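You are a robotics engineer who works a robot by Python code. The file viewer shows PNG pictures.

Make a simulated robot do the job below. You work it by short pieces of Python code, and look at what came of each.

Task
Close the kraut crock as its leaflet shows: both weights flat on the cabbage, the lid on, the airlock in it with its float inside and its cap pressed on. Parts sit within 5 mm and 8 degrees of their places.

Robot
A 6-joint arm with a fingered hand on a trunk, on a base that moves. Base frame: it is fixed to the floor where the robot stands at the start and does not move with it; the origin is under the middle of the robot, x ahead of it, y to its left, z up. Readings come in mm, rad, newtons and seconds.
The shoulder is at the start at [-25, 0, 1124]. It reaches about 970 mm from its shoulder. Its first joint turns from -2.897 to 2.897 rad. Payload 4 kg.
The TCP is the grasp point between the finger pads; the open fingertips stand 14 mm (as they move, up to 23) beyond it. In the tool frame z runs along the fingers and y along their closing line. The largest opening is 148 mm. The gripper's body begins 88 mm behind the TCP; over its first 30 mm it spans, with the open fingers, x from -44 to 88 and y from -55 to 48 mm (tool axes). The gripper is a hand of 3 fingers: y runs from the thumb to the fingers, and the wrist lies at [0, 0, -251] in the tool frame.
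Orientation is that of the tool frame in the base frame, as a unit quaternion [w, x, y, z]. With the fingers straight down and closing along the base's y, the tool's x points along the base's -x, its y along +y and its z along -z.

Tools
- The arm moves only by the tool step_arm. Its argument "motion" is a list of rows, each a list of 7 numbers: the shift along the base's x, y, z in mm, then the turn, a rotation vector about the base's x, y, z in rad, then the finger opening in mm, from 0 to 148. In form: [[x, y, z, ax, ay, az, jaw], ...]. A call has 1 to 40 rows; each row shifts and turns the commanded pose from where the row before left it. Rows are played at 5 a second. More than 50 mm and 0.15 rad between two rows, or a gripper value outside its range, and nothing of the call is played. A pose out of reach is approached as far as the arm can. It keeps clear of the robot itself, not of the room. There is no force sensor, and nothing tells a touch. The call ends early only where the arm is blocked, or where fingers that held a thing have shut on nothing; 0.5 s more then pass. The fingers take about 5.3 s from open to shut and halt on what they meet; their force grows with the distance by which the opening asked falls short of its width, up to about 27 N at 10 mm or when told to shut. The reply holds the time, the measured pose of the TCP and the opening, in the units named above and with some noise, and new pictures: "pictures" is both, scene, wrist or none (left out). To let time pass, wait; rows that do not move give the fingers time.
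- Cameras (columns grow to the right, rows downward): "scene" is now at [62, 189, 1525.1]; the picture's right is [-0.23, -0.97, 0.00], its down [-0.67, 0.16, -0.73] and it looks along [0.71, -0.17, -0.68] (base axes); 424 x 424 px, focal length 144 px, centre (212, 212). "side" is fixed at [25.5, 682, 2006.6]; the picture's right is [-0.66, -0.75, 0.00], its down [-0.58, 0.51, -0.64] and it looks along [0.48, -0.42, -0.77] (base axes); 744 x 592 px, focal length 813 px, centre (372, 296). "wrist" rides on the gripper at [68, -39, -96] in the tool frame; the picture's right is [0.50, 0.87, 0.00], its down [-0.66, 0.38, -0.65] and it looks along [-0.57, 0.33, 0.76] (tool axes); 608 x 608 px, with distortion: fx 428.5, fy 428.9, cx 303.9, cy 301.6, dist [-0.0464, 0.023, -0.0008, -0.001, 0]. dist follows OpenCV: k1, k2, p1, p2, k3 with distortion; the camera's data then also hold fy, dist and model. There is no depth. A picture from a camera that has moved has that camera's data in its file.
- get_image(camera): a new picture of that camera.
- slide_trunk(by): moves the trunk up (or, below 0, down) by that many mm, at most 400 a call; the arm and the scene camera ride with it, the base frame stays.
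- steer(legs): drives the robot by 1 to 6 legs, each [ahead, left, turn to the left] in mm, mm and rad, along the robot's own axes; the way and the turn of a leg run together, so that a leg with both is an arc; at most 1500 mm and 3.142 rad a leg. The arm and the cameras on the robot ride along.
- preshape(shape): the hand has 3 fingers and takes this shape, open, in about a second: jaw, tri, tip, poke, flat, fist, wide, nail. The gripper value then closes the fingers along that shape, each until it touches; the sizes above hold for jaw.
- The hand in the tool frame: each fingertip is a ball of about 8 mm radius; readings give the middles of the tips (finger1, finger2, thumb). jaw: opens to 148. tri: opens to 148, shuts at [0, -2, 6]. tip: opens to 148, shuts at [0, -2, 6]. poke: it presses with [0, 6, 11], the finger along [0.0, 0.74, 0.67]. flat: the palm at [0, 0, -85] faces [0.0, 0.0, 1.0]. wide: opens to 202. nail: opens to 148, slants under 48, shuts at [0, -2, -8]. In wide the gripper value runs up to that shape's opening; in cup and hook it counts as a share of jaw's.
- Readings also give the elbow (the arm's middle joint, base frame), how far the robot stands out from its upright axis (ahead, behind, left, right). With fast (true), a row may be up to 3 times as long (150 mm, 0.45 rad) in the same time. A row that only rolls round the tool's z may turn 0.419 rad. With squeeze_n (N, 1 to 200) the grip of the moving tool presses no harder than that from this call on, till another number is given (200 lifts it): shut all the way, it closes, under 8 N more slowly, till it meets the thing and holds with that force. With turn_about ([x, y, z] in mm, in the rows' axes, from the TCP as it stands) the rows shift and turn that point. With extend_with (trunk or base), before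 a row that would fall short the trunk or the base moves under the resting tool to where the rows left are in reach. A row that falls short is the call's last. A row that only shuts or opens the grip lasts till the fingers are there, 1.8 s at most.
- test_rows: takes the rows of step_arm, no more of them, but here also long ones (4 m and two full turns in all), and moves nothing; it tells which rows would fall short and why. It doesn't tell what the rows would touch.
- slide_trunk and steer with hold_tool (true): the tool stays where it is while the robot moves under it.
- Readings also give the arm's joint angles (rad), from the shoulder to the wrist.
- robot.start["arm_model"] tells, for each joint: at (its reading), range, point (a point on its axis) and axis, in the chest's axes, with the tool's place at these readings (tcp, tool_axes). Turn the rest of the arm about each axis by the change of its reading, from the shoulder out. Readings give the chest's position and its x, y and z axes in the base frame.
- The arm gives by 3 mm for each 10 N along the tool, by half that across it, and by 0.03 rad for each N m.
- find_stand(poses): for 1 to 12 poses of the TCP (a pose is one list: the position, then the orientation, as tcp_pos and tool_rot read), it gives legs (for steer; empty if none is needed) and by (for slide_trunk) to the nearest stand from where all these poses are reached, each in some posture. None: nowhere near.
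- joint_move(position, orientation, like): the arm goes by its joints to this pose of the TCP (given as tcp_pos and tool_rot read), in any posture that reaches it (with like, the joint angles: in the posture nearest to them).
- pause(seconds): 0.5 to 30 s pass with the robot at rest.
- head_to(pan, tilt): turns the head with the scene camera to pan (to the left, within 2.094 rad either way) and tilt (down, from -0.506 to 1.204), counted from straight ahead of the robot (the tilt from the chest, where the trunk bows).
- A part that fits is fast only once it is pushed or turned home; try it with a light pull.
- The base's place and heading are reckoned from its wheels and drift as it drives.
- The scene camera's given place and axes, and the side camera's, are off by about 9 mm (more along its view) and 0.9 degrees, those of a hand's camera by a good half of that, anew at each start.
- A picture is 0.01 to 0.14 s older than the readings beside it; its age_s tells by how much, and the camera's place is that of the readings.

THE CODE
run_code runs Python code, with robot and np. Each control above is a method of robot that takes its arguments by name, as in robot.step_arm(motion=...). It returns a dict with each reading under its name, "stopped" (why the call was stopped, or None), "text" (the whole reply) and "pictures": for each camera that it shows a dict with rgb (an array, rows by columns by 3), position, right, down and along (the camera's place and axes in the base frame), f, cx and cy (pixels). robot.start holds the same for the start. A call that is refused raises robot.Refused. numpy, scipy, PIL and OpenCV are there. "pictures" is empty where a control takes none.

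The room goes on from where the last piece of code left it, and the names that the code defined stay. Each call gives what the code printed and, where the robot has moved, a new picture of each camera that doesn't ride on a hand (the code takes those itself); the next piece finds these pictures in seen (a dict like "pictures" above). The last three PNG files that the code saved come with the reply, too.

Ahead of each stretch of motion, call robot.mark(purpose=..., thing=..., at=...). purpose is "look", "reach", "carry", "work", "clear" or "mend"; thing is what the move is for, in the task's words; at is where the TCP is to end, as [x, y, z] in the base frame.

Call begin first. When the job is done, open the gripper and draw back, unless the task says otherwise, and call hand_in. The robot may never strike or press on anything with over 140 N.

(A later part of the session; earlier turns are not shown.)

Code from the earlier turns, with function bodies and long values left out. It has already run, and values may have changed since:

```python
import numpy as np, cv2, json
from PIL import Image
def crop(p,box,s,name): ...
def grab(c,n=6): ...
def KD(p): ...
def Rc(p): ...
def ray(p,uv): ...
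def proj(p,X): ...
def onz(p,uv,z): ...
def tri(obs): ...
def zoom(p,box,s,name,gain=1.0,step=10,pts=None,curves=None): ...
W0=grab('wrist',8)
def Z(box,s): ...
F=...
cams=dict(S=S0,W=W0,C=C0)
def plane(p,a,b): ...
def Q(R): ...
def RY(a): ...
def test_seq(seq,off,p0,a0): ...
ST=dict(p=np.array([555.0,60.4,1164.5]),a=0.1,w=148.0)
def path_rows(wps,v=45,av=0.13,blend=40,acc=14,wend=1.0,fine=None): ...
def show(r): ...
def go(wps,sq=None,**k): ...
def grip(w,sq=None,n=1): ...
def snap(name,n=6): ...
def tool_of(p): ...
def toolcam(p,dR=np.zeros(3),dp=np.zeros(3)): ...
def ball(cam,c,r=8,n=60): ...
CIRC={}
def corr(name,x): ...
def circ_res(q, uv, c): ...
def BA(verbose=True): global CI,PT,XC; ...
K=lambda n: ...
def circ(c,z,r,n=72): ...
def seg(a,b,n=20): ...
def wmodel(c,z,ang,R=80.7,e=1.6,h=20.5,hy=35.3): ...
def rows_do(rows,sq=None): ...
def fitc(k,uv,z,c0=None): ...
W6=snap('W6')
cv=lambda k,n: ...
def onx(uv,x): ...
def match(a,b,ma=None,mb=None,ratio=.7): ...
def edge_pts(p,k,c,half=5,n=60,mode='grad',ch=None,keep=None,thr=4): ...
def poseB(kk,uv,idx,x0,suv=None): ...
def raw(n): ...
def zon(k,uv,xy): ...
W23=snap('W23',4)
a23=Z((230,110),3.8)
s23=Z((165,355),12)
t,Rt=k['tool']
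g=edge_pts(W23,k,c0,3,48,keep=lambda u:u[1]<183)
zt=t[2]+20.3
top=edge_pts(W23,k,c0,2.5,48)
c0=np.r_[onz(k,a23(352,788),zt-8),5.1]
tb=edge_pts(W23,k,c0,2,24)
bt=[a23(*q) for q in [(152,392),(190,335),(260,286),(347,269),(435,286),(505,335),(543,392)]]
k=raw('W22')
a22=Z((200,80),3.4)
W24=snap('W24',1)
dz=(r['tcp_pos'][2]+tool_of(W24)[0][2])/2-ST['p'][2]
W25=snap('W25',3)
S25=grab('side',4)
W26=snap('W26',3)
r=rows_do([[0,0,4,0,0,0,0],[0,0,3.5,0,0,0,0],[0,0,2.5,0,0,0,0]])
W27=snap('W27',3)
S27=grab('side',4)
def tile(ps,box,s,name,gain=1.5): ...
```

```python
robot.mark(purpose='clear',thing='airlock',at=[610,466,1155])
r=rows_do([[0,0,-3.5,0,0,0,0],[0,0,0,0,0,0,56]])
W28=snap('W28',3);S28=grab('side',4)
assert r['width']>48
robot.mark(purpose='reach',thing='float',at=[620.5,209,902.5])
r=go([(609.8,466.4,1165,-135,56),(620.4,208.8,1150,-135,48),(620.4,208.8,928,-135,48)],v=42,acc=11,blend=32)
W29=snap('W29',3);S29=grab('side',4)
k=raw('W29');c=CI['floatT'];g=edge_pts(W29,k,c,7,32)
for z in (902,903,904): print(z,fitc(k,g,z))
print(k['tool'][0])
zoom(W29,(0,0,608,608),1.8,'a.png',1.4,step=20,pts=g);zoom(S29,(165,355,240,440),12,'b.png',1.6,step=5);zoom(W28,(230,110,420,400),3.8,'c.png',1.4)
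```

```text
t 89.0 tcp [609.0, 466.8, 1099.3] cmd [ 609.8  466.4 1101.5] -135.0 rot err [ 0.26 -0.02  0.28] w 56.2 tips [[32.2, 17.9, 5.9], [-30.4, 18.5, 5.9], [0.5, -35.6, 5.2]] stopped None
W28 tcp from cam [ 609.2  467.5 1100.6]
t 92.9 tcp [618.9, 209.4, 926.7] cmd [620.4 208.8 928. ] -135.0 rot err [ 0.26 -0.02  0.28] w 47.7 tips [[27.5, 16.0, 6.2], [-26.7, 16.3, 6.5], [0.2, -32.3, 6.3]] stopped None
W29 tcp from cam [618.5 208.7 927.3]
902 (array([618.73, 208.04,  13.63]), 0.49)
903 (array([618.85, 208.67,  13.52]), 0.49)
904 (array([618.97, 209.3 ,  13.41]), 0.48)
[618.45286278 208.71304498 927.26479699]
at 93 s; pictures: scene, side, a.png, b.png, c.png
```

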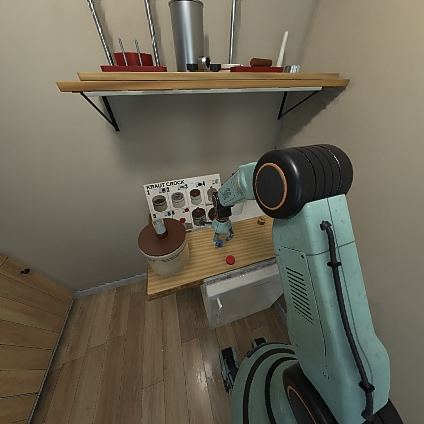

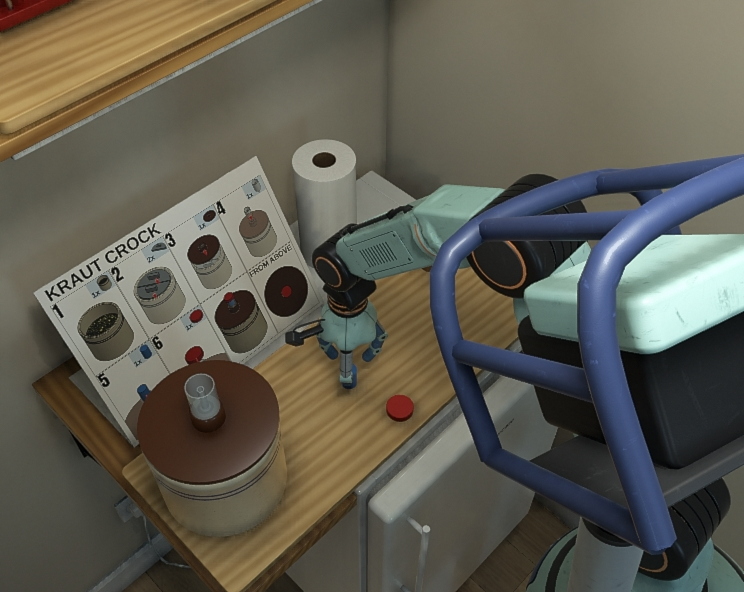

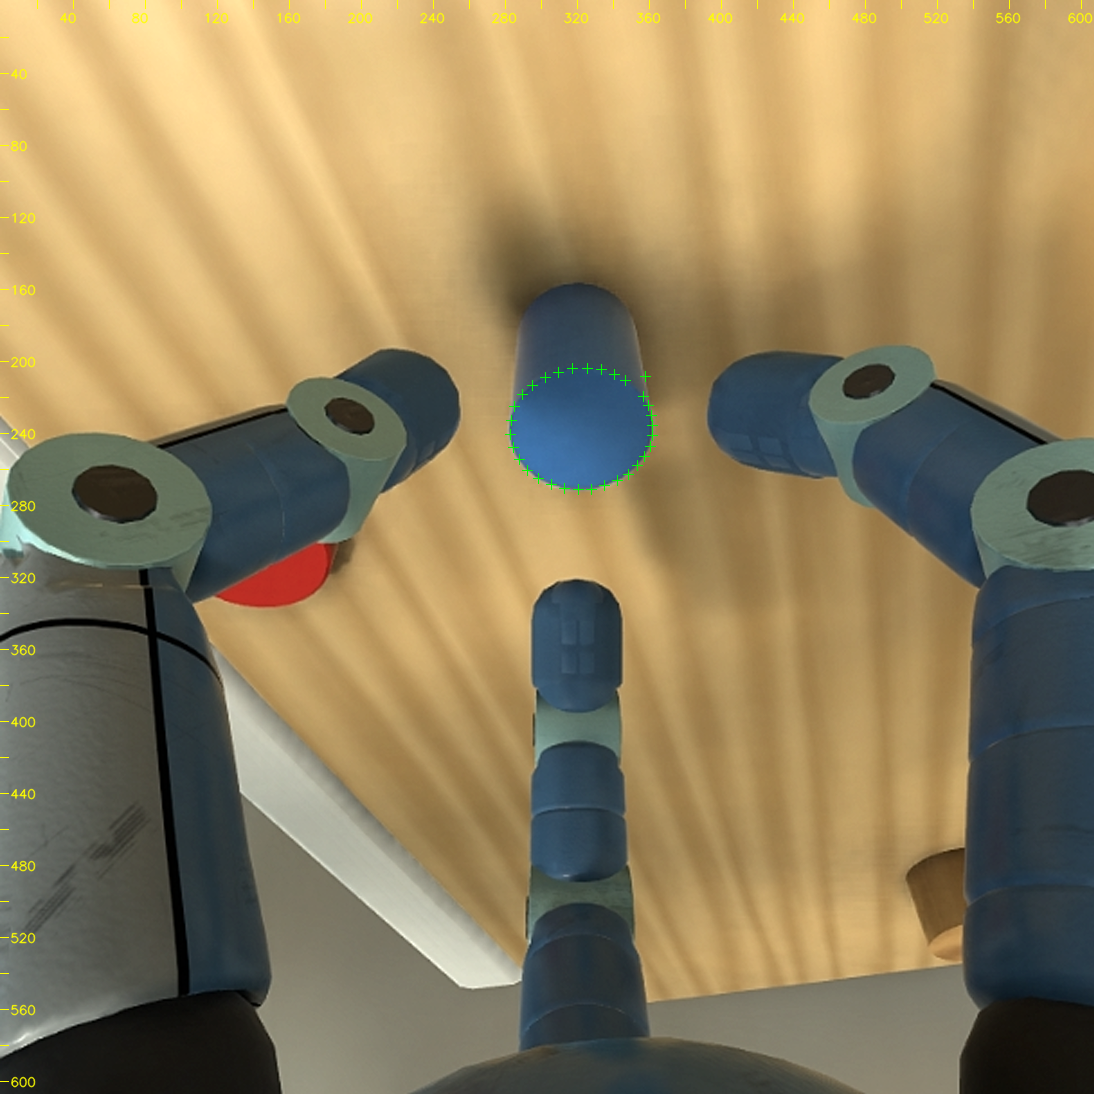

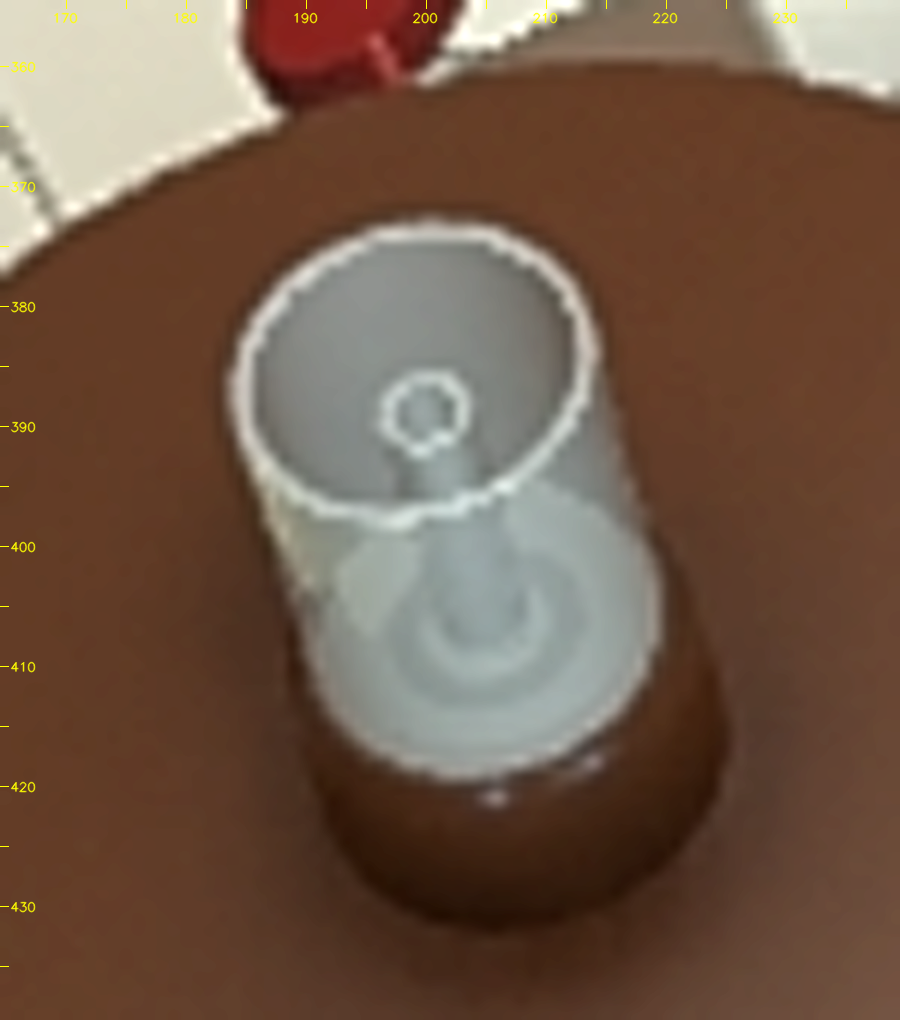

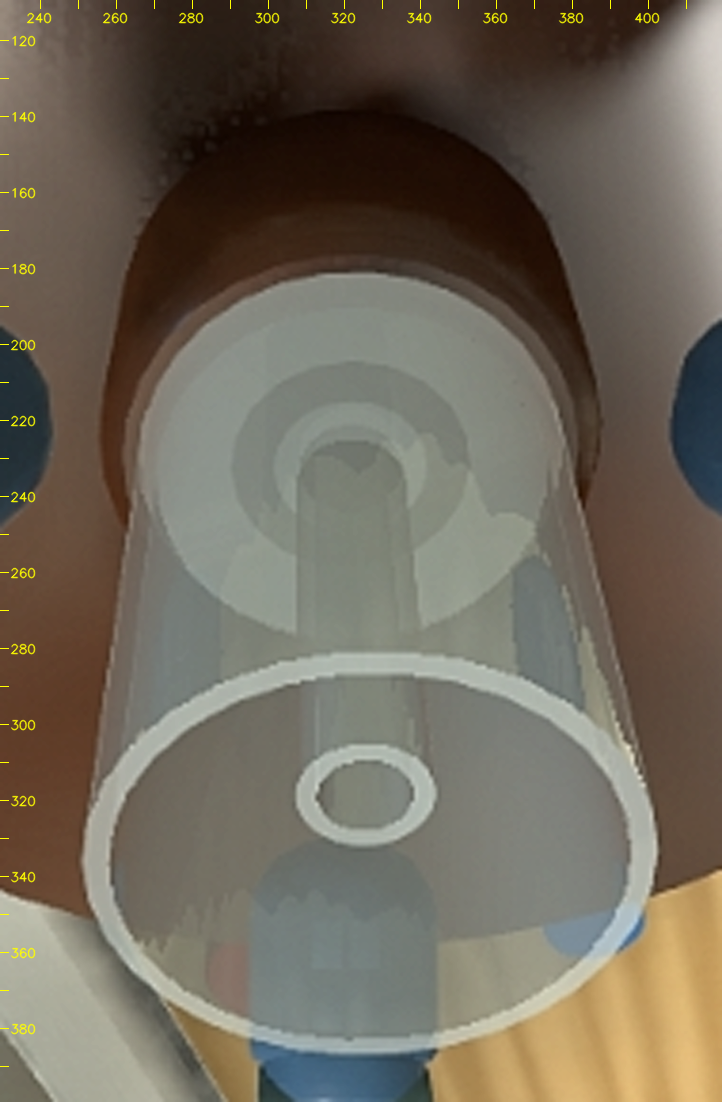

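```python
r=go([(620.7,208.7,903,-135,48)],v=12,acc=6)
r=grip(0,sq=10)
W30=snap('W30',3)
zoom(W30,(200,130,450,400),4,'a.png',1.4)
k=raw('W28');zt=k['tool'][0][2]+20.8
c0=np.r_[onz(k,a23(370,858),zt),19.6];top=edge_pts(W28,k,c0,2.5,48)
for z in (zt-1,zt,zt+1): print('top',z,fitc(k,top,z))
```

```text
t 94.1 tcp [619.0, 209.9, 902.4] cmd [620.7 208.7 903. ] -135.0 rot err [ 0.26 -0.02  0.28] w 47.7 tips [[27.5, 16.0, 6.2], [-26.7, 16.3, 6.5], [0.2, -32.3, 6.3]] stopped None
t 95.5 tcp [619.0, 209.8, 902.6] cmd [620.7 208.7 903. ] -135.0 rot err [ 0.26 -0.02  0.28] w 22.1 tips [[15.7, 8.5, 5.6], [-16.9, 8.1, 5.4], [0.6, -16.6, 6.5]] stopped None
W30 tcp from cam [619.2 209.4 903.8]
top 1120.4036992734484 (array([609.24, 465.98,  19.92]), 0.35)
top 1121.4036992734484 (array([609.43, 466.97,  19.67]), 0.35)
top 1122.4036992734484 (array([609.63, 467.96,  19.42]), 0.34)
at 96 s; pictures: scene, side, a.png
```

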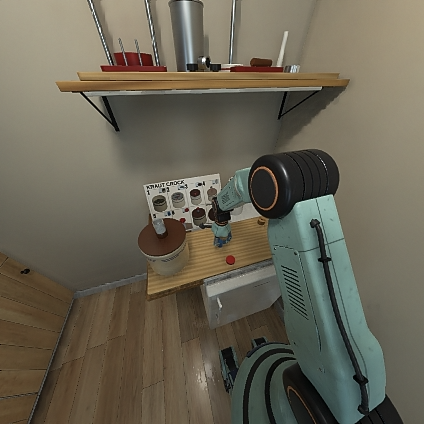

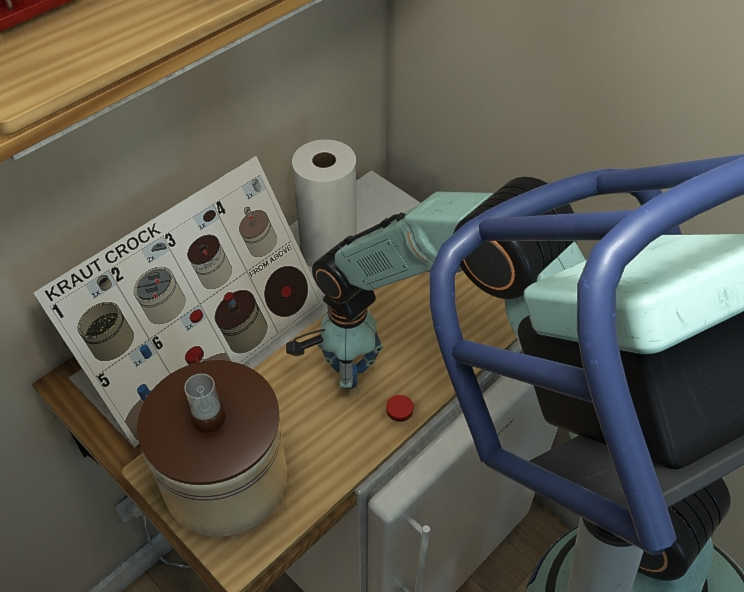

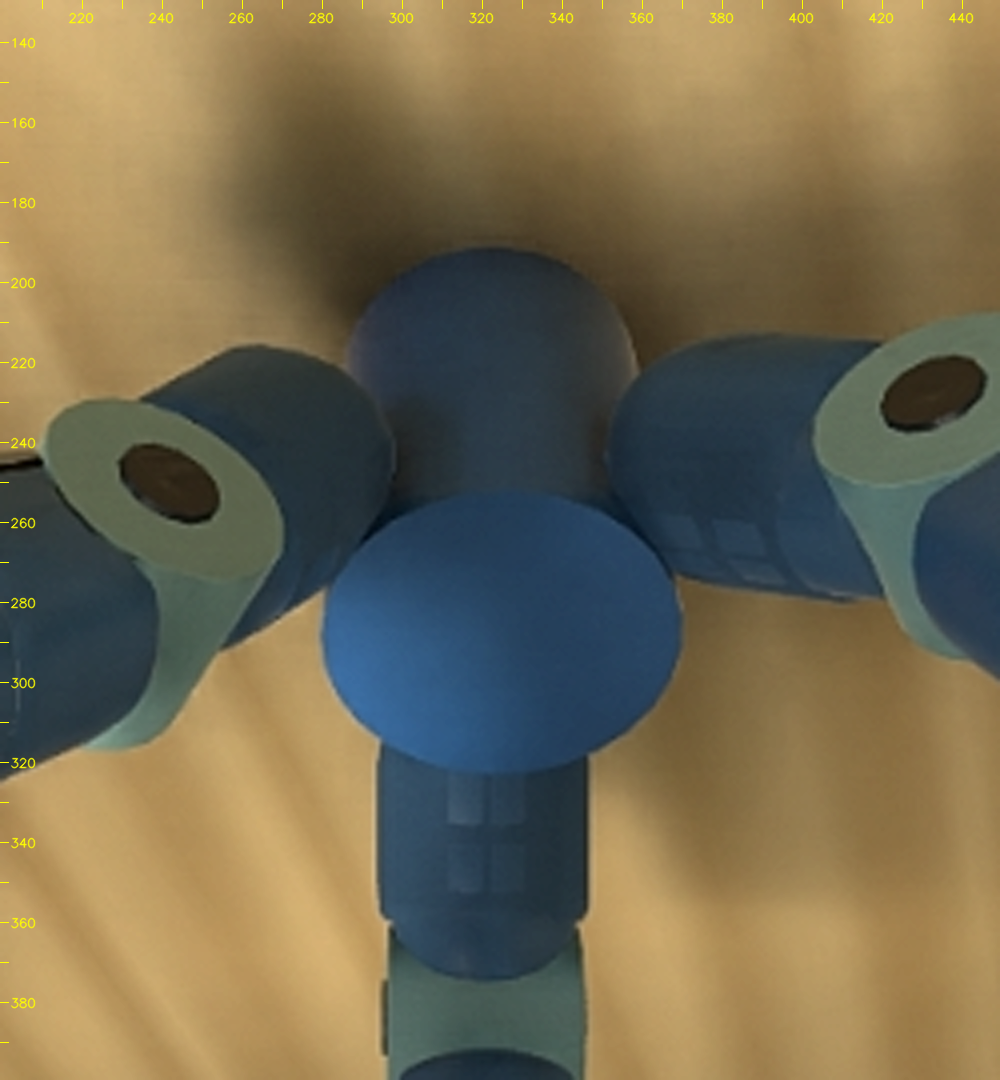

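```python
robot.mark(purpose='carry',thing='float',at=[609.5,467.5,1138])
r=go([(620.7,210,1185,-135,0),(609.6,467.4,1188,-135,0),(609.6,467.4,1167,-135,0)],v=40,acc=7,blend=125)
W31=snap('W31',3);S31=grab('side',4)
zoom(W31,(220,110,430,350),4.4,'a.png',1.4);zoom(S31,(160,340,240,440),10,'b.png',1.6,step=5)
```

```text
t 99.8 tcp [609.7, 470.0, 1166.4] cmd [ 609.6  467.4 1167. ] -135.0 rot err [ 0.26 -0.02  0.28] w 22.5 tips [[15.8, 10.2, 5.9], [-16.2, 9.6, 5.0], [-0.2, -17.2, 4.8]] stopped None
W31 tcp from cam [ 608.6  468.5 1165. ]
at 100 s; pictures: scene, side, a.png, b.png
```

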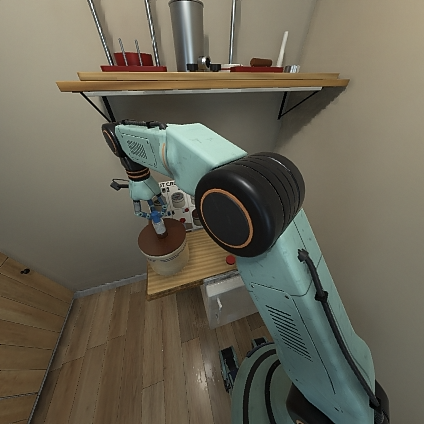

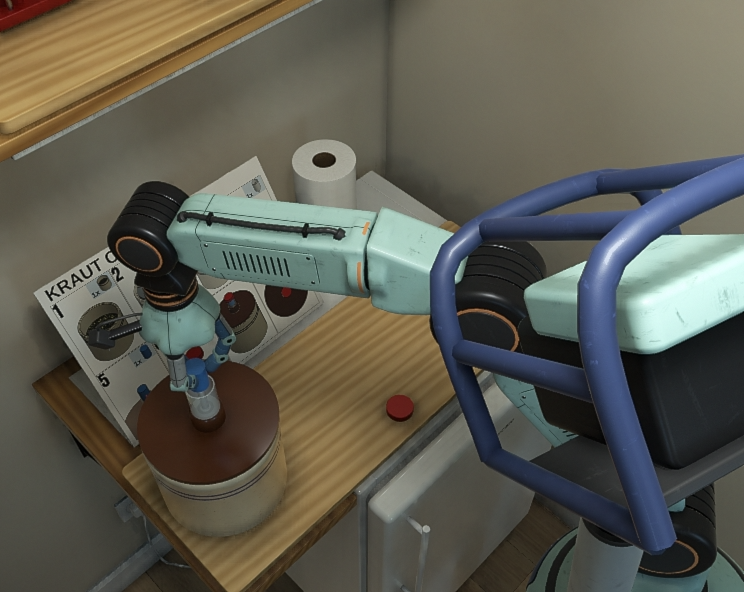

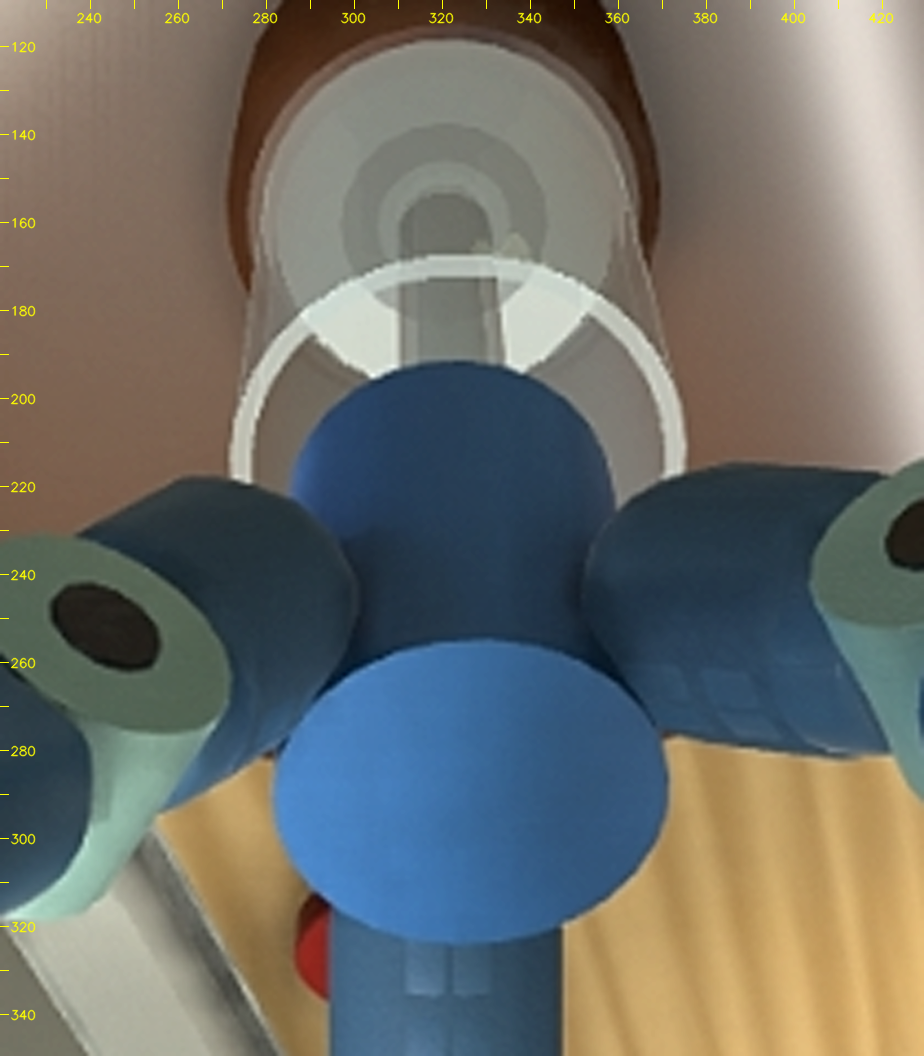

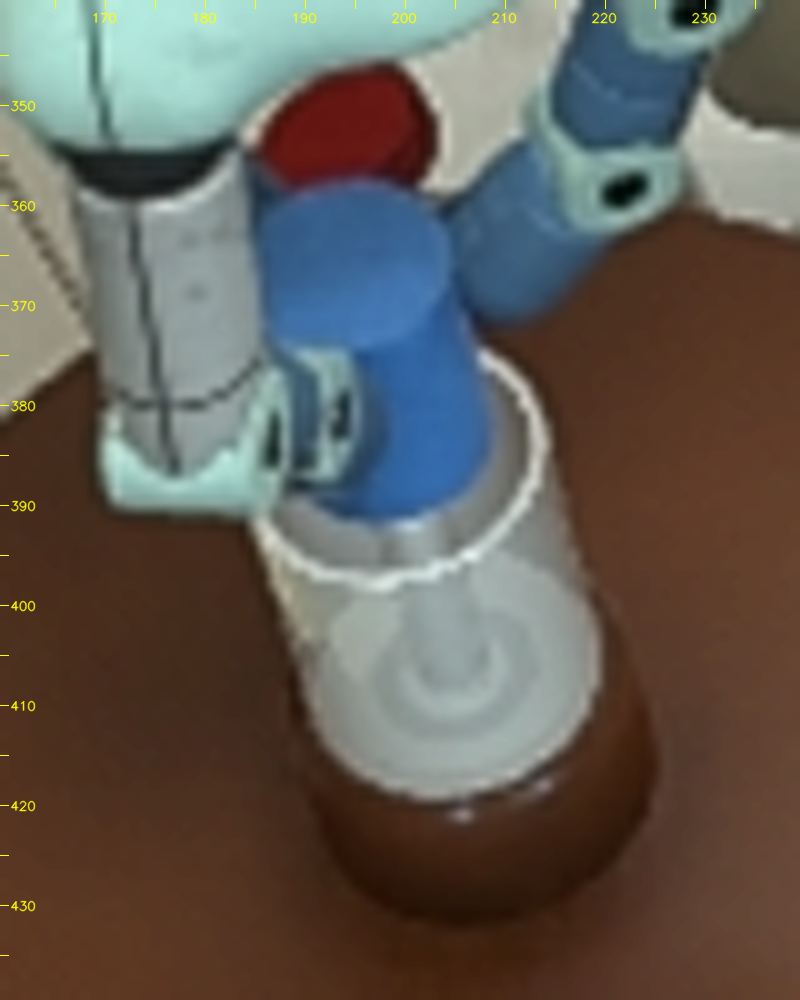

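```python
a31=Z((220,110),4.4);k=raw('W31');t=k['tool'][0]
mouth=[a31(*q) for q in [(229,455),(245,375),(300,305),(380,264),(460,254),(540,265),(615,305),(668,370),(687,450)]]
fb=[a31(*q) for q in [(292,490),(310,432),(370,380),(455,360),(540,380),(598,432),(616,495)]]
ft=[a31(*q) for q in [(272,790),(320,690),(470,640),(620,685),(669,785),(610,898),(470,944),(330,900)]]
cm,_=fitc(k,mouth,1121.5);cb_,_=fitc(k,fb,t[2]-37);ct,_=fitc(k,ft,t[2]-.2);print(cm,cb_,ct,t)
d=cm[:2]-cb_[:2];print(d)
assert np.linalg.norm(d)<4
r=rows_do([[d[0]*.7,d[1]*.7,-3,0,0,0,0],[d[0]*.3,d[1]*.3,-6,0,0,0,0],[0,0,-7,0,0,0,0],[0,0,-7,0,0,0,0],[0,0,-5,0,0,0,0]])
W32=snap('W32',2);S32=grab('side',4)
zoom(W32,(220,110,430,350),4.4,'a.png',1.4);zoom(S32,(160,340,240,440),10,'b.png',1.6,step=5)
```

```text
[609.3  466.17  19.71] [608.9  466.37  13.56] [608.87 465.23  13.6 ] [ 608.62107102  468.45207272 1164.96160225]
[ 0.4 -0.2]
t 101.0 tcp [609.4, 467.7, 1137.5] cmd [ 610.   467.2 1139. ] -135.0 rot err [ 0.26 -0.02  0.28] w 23.2 tips [[16.0, 9.9, 5.1], [-16.2, 9.6, 5.0], [-0.2, -17.2, 4.8]] stopped None
W32 tcp from cam [ 609.   467.2 1138.6]
at 101 s; pictures: scene, side, a.png, b.png
```

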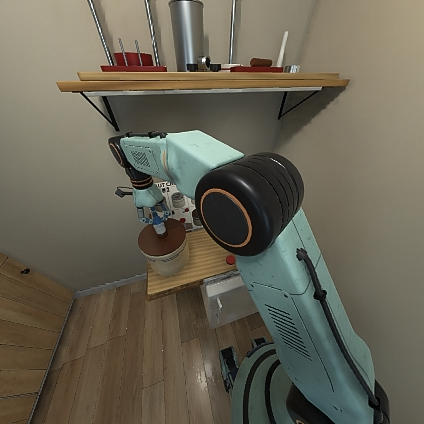

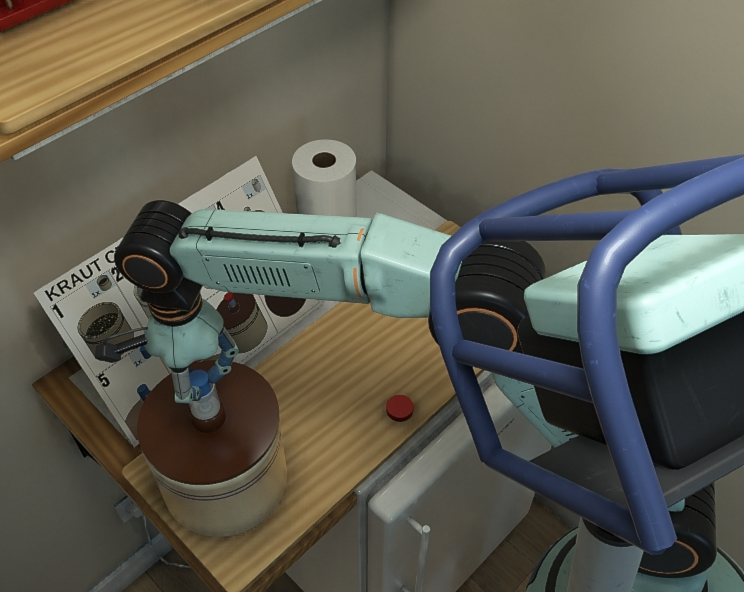

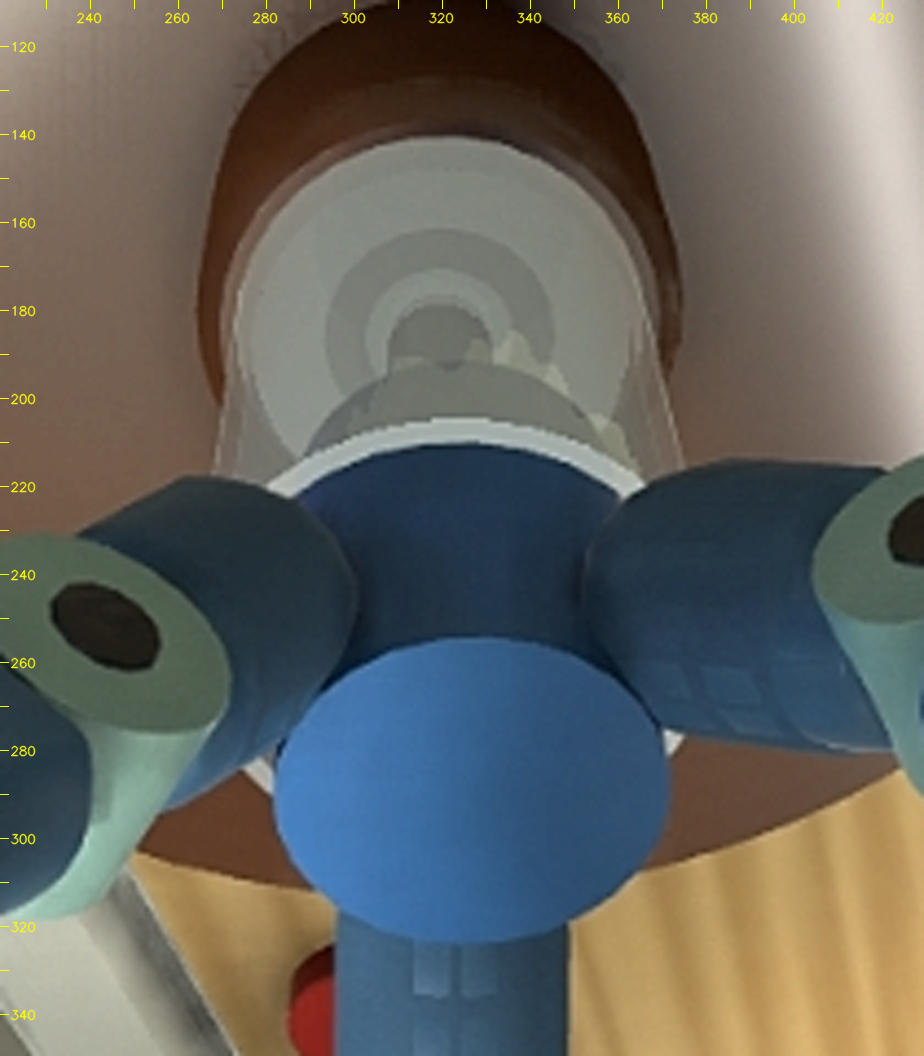

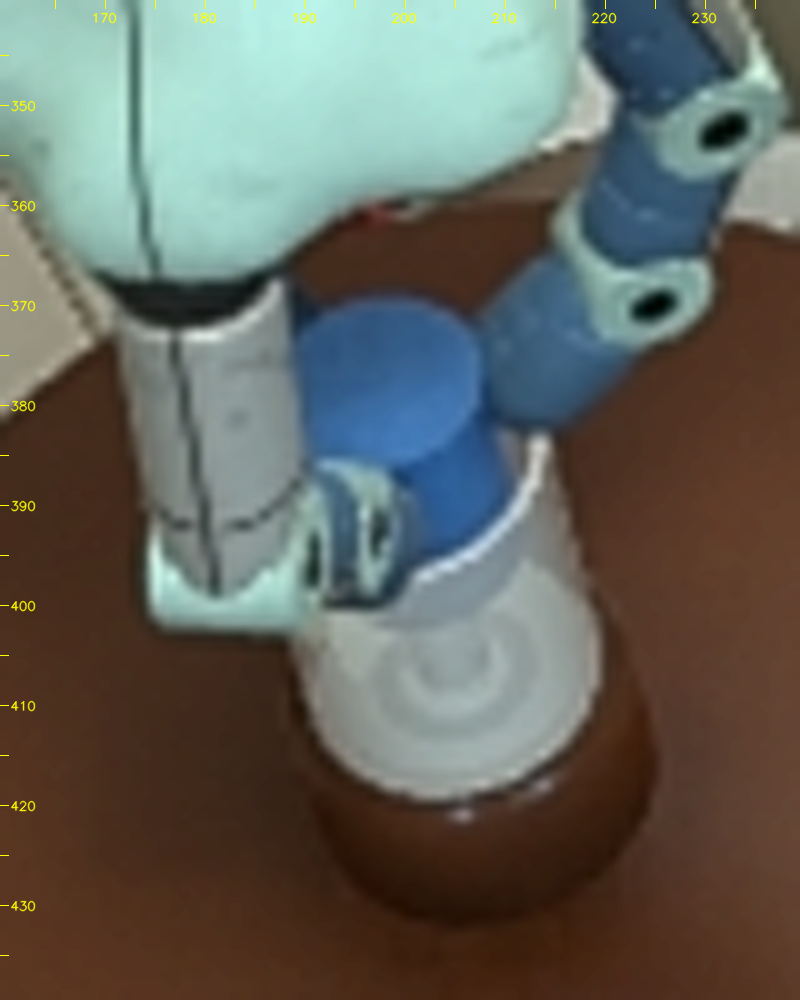

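```python
robot.mark(purpose='clear',thing='float',at=[610,467.5,1138])
r=rows_do([[0,.3,-1,0,0,0,0],[0,0,0,0,0,0,33]])
W33=snap('W33',3);S33=grab('side',4)
zoom(W33,(220,110,430,350),4.4,'a.png',1.4);zoom(S33,(160,340,240,440),10,'b.png',1.6,step=5)
CIRC['capT']=dict(c=[525,181,876,21.5],obs={})
for n in ('W','W1','S'):
    c0=onz(K(n),F['cap'][n],876.5);CIRC['capT']['obs'][n]=edge_pts(cams[n],K(n),np.r_[c0,21.7],half=2,n=20)
BA(False)
im=[cv2.resize(p['rgb'][y:y+h,x:x+h],(500,500),interpolation=cv2.INTER_CUBIC) for p,x,y,h in [(W0,445,250,55),(W6,0,240,70)]]
Image.fromarray(np.clip(np.hstack(im)*1.6,0,255).astype(np.uint8)).save('c.png')
```

```text
t 102.5 tcp [609.2, 467.6, 1137.5] cmd [ 610.   467.5 1138. ] -135.0 rot err [ 0.26 -0.02  0.28] w 31.8 tips [[17.3, 9.8, 4.8], [-20.3, 11.9, 5.3], [-0.2, -22.2, 6.0]] stopped None
W33 tcp from cam [ 609.6  467.2 1137.9]
mount [-1.39 -4.86 -3.61] [ 0.2  -0.27  0.24] sd [0.39 0.37 0.56] [0.1  0.09 0.09] side [0.6 6.4 2.3] [-0.5   0.13 -0.12] base [2.24  2.413 0.   ]
big: [('lidT:W1', np.float64(2.6)), ('lidT:W15', np.float64(3.0))]
Atop [ 603.7 -174.5  886.9   79.3] [0.6 0.6 0.9 0.5]
stripeU [ 607.3  468.2 1001.5   94.2] [1.1 1.  1.4 0.8]
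stripeL [607.1 467.6 989.5  93.4] [1.1 1.  1.5 1. ]
cab [608.8 466.3 965.5  86.2] [0.7 0.9 2.6 1.1]
floatT [620.4 208.8 902.7  13.5] [0.5 0.5 0.7 0.1]
knobB [665.4  49.8 883.1  23.7] [0.5 0.4 0.8 0.2]
lidT [665.1  49.1 882.5  96.8] [0.5 0.4 0.7 0.2]
grom [665.4  49.5 909.6  11. ] [0.5 0.4 0.7 0.1]
airT [724.7 -81.9 947.2  19.3] [0.6 0.6 0.7 0.2]
standT [724.9 -81.3 895.6  21.8] [0.6 0.6 0.8 0.2]
standB [725.2 -81.9 865.1  22. ] [0.7 0.7 1.1 0.4]
capT [524.4 181.  877.5  22.1] [0.5 0.6 0.9 0.2]
at 102 s; pictures: scene, side, a.png, b.png, c.png
```

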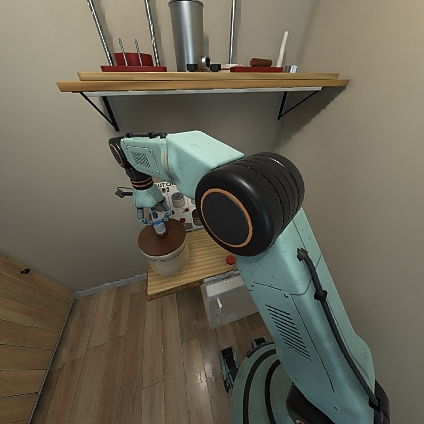

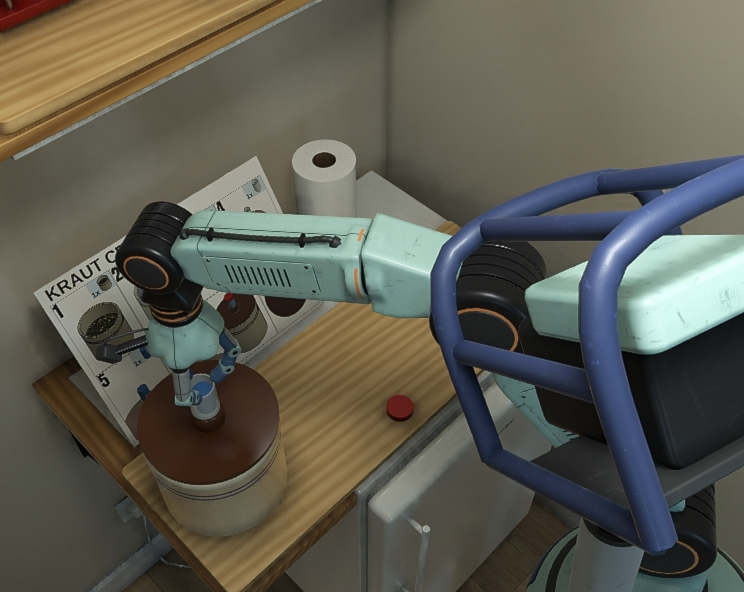

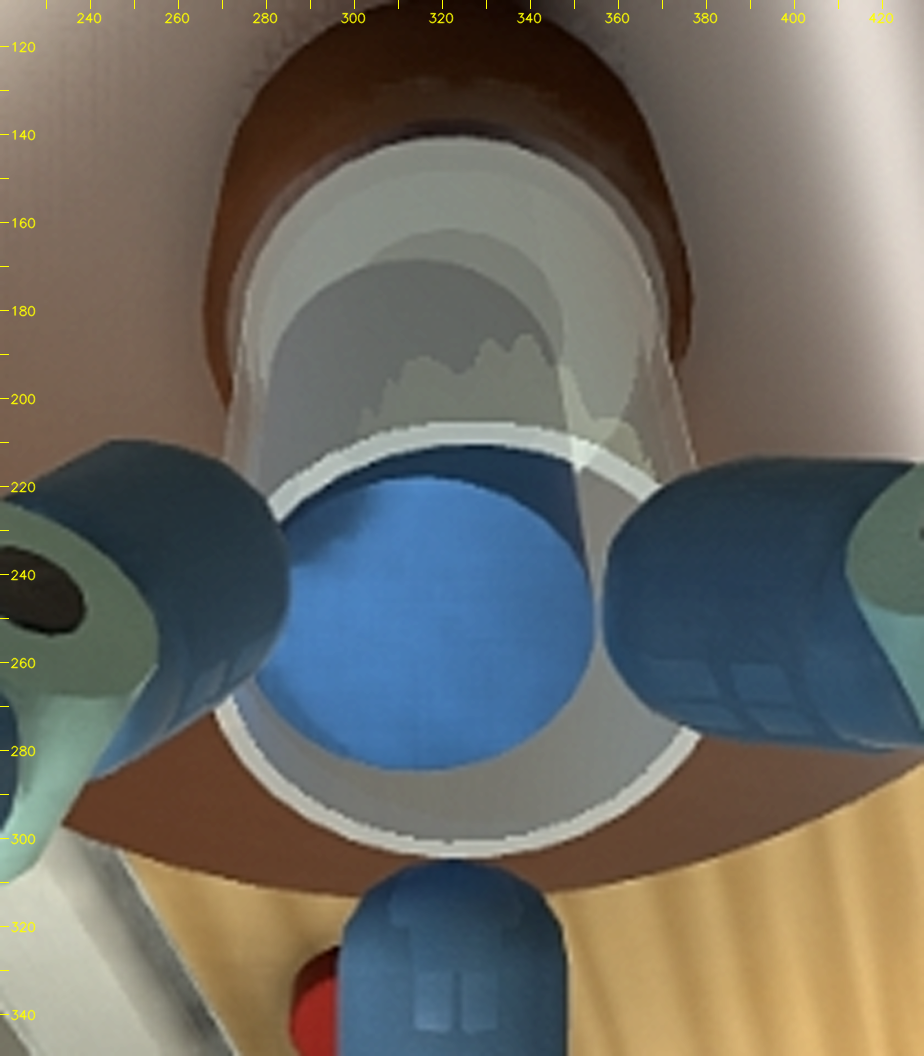

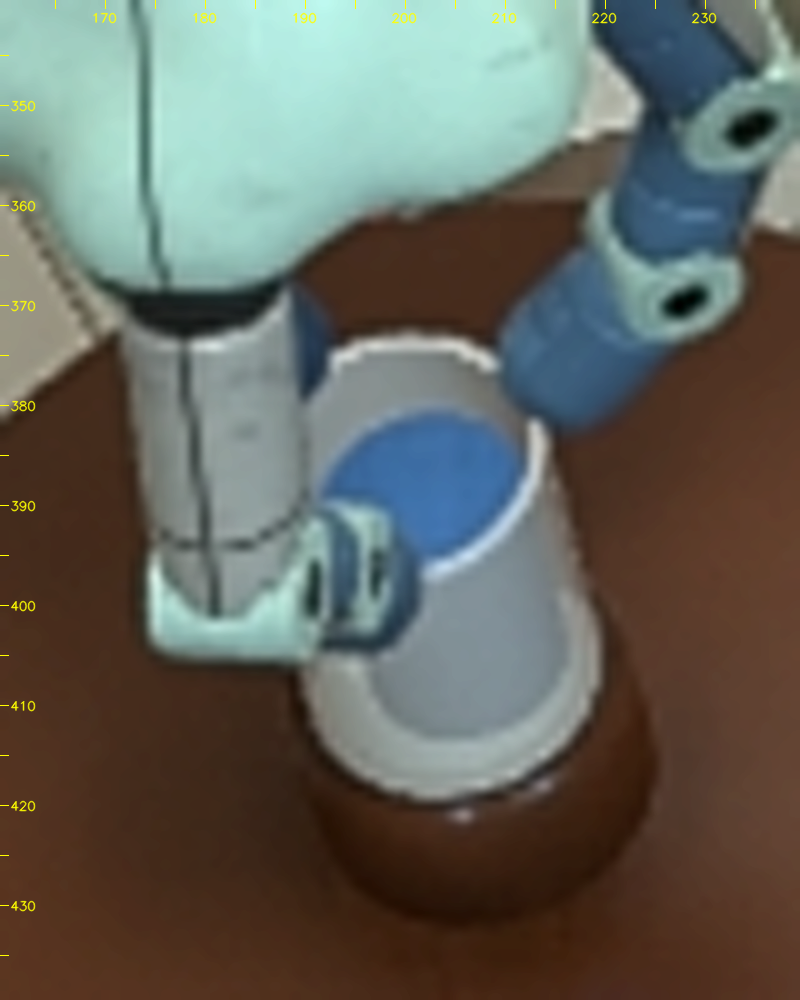

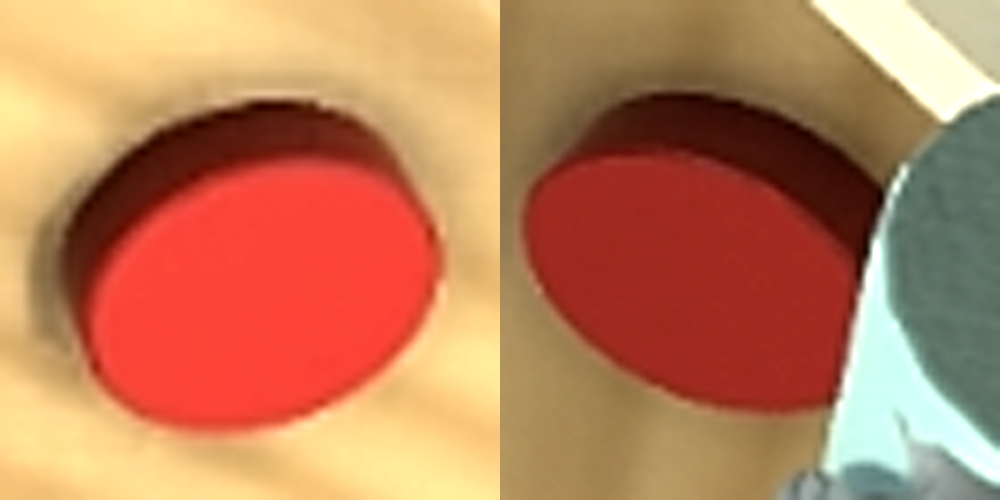

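```python
k=raw('W33')
ft=[a31(*q) for q in [(290,525),(345,488),(420,476),(500,492),(565,545),(595,620),(570,705),(500,757),(420,771),(330,752),(265,690)]]
fb=[a31(*q) for q in [(270,370),(300,308),(355,270),(415,259),(480,272),(535,318),(556,370)]]
mo=[a31(*q) for q in [(270,497),(350,442),(460,421),(570,438),(660,485),(700,742),(630,808),(540,848),(450,858),(350,840),(265,785),(218,715)]]
print('mouth',fitc(k,mo,1121.7))
for z in (1113,1115,1117): print(z,fitc(k,ft,z),fitc(k,fb,z-37))
print('side',tri([(k,a31(420,625)),(K('S'),Z((160,340),10)(422,490))]))
robot.mark(purpose='reach',thing='cap',at=[524.5,181,881])
r=go([(610,467.5,1168,-135,36),(525.3,181,1130,-135,62),(525.3,181,902,-135,62)],v=42,acc=11,blend=40)
W34=snap('W34',3)
k=raw('W34');c=CI['capT'];g=edge_pts(W34,k,c,5,32)
for z in (876.5,877.5,878.5): print(z,fitc(k,g,z))
print(k['tool'][0])
zoom(W34,(220,130,430,350),4.6,'a.png',1.4,pts=g)
```

```text
mouth (array([610.28, 464.47,  19.83]), 0.12)
1113 (array([606.13, 461.84,  14.09]), 0.19) (array([606.35, 463.36,  13.64]), 0.04)
1115 (array([606.44, 463.17,  13.87]), 0.19) (array([606.58, 464.37,  13.47]), 0.04)
1117 (array([606.74, 464.51,  13.64]), 0.19) (array([606.81, 465.38,  13.3 ]), 0.04)
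side (array([ 606.9,  465. , 1116.7]), [0.0, 0.0])
t 106.2 tcp [524.0, 181.7, 900.2] cmd [525.3 181.  902. ] -135.0 rot err [ 0.26 -0.02  0.28] w 61.7 tips [[32.9, 19.1, 5.7], [-34.1, 19.2, 6.2], [-0.7, -38.8, 5.6]] stopped None
W34 tcp from cam [524.7 181.6 901. ]
876.5 (array([524.92, 179.98,  22.56]), 0.06)
877.5 (array([525.04, 180.62,  22.38]), 0.06)
878.5 (array([525.17, 181.26,  22.2 ]), 0.06)
[524.66062373 181.55106978 900.97439638]
at 106 s; pictures: scene, side, a.png
```

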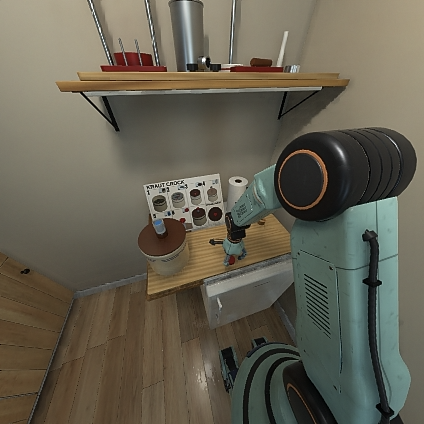

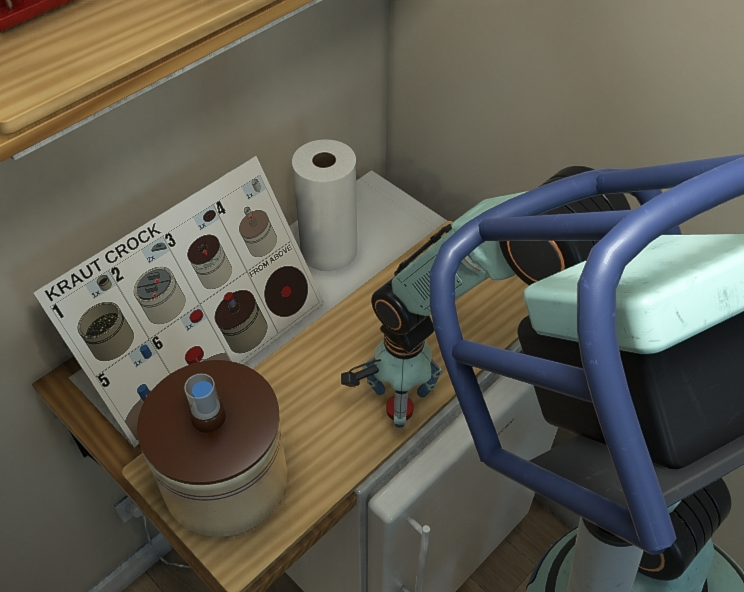

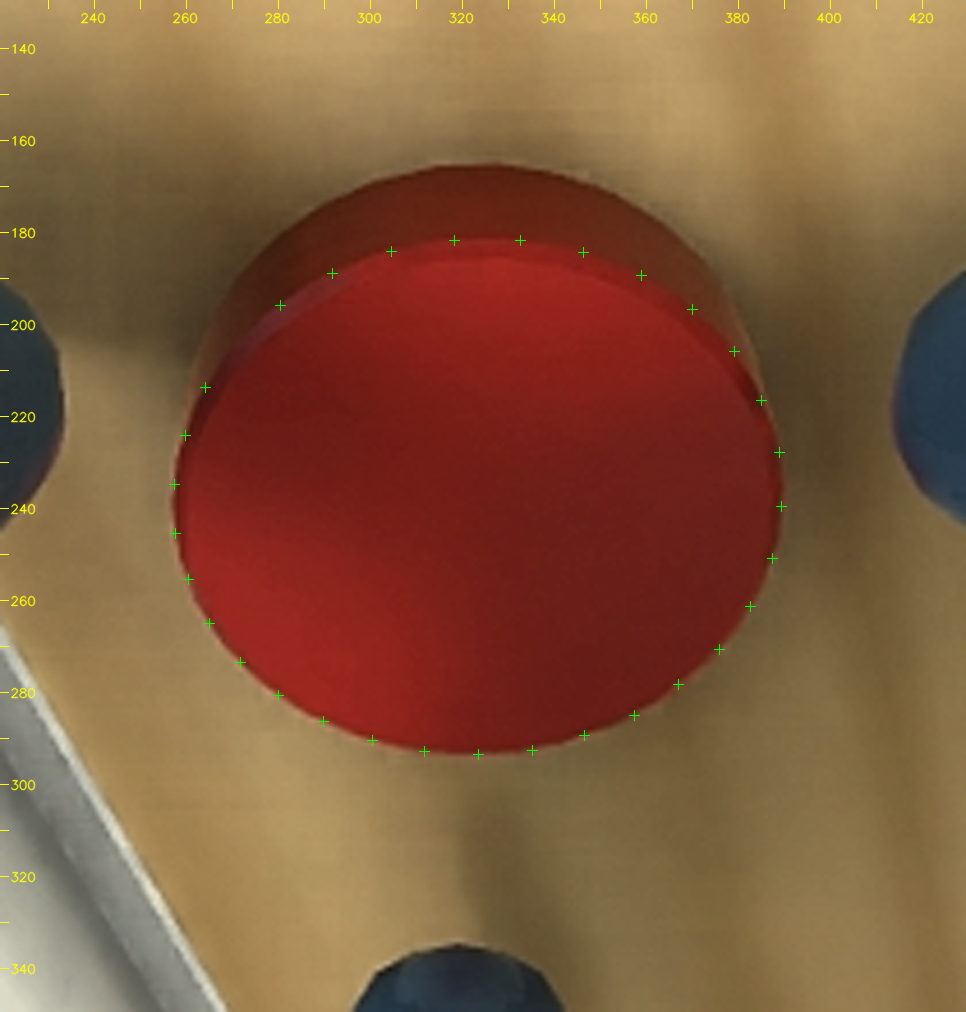

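```python
a34=Z((220,130),4.6)
bt=[a34(*q) for q in [(205,355),(245,277),(310,214),(390,175),(480,163),(570,177),(650,220),(710,285),(745,355)]]
for z in (865,866,867): print(z,fitc(k,bt,z))
r=go([(525.6,180.3,882.2,-135,62)],v=9,acc=5)
W35a=snap('W35a',1)
r=grip(0,sq=16)
W35=snap('W35',3)
zoom(W35,(200,150,450,400),4,'a.png',1.5)
```

```text
865 (array([525.14, 181.3 ,  21.51]), 0.12)
866 (array([525.25, 181.88,  21.35]), 0.12)
867 (array([525.36, 182.45,  21.2 ]), 0.12)
t 107.5 tcp [524.6, 179.8, 882.5] cmd [525.6 180.3 882.2] -135.0 rot err [ 0.26 -0.02  0.28] w 61.7 tips [[32.9, 19.1, 5.7], [-34.1, 19.2, 6.2], [-0.7, -38.8, 5.6]] stopped None
W35a tcp from cam [523.6 179.5 882. ]
t 109.0 tcp [524.6, 179.9, 882.6] cmd [525.6 180.3 882.2] -135.0 rot err [ 0.26 -0.02  0.28] w 42.4 tips [[21.9, 13.2, 4.8], [-24.2, 13.8, 5.2], [-0.4, -29.1, 5.4]] stopped None
W35 tcp from cam [523.6 179.5 882.1]
at 109 s; pictures: scene, side, a.png
```

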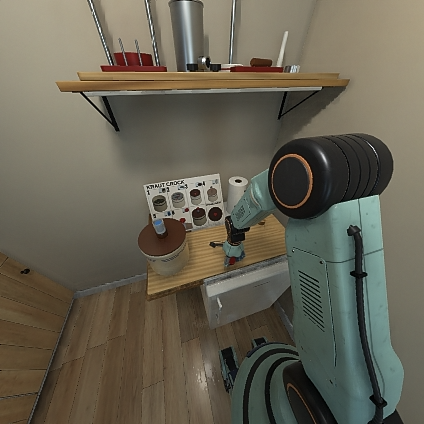

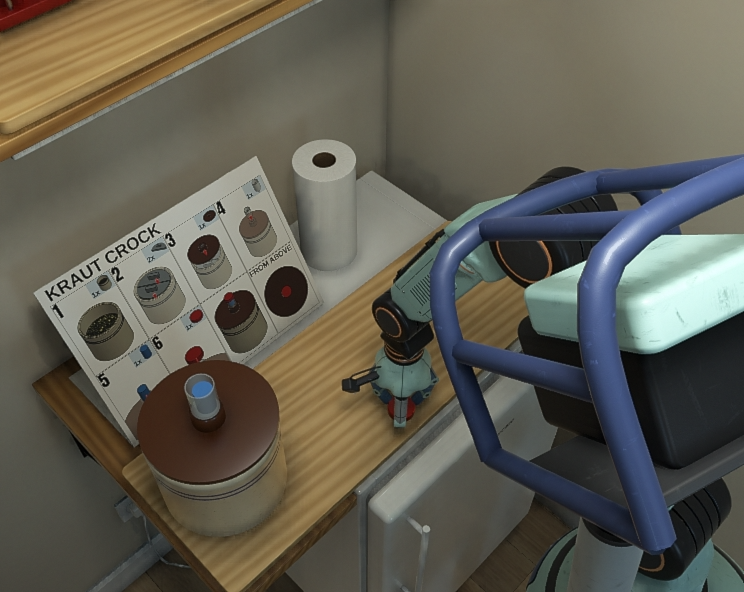

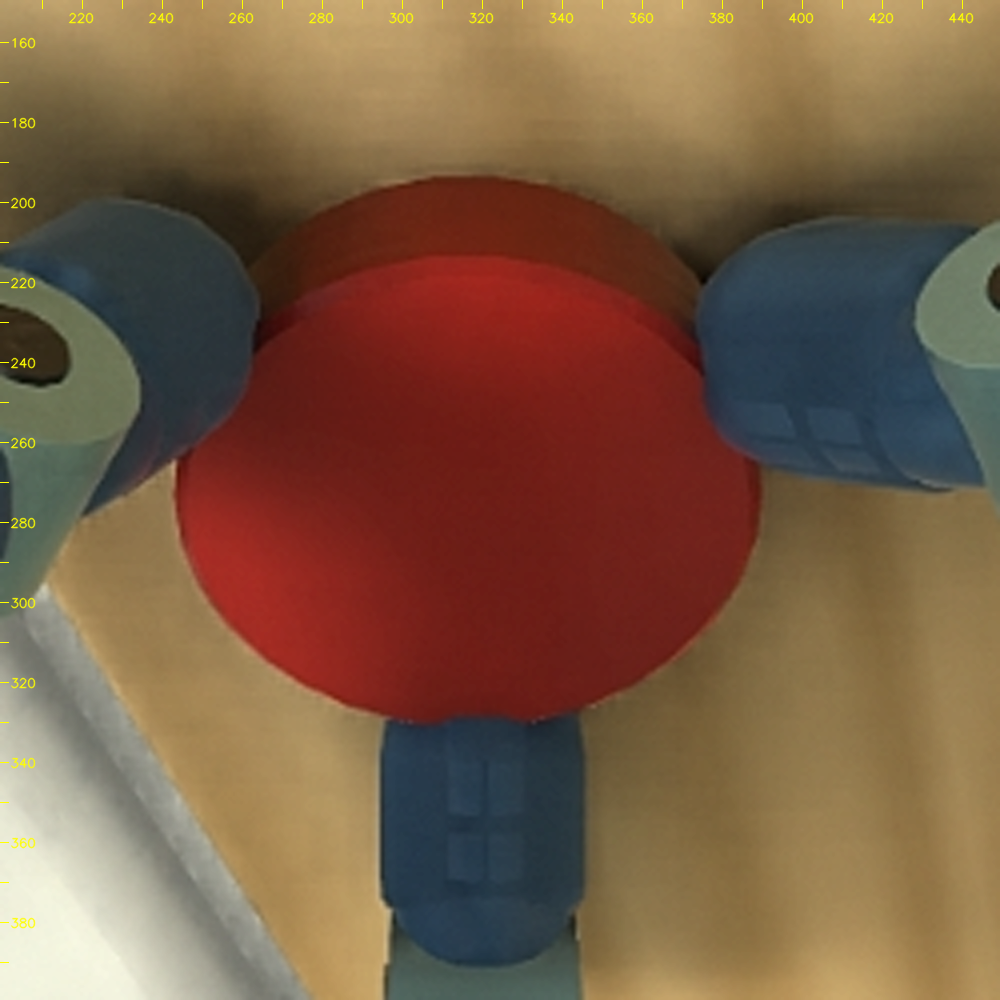

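```python
robot.mark(purpose='carry',thing='cap',at=[610.5,466,1130])
r=go([(525.6,180.3,904,-135,0)],v=9,acc=4)
W36=snap('W36',3)
tile([W35,W36],(220,170,420,360),3.2,'a.png',1.6)
```

```text
t 110.5 tcp [524.3, 181.0, 902.9] cmd [525.6 180.3 904. ] -135.0 rot err [ 0.26 -0.02  0.28] w 42.4 tips [[21.9, 13.2, 4.8], [-24.2, 13.8, 5.2], [-0.4, -29.1, 5.4]] stopped None
W36 tcp from cam [523.9 180.7 902.7]
at 110 s; pictures: scene, side, a.png
```

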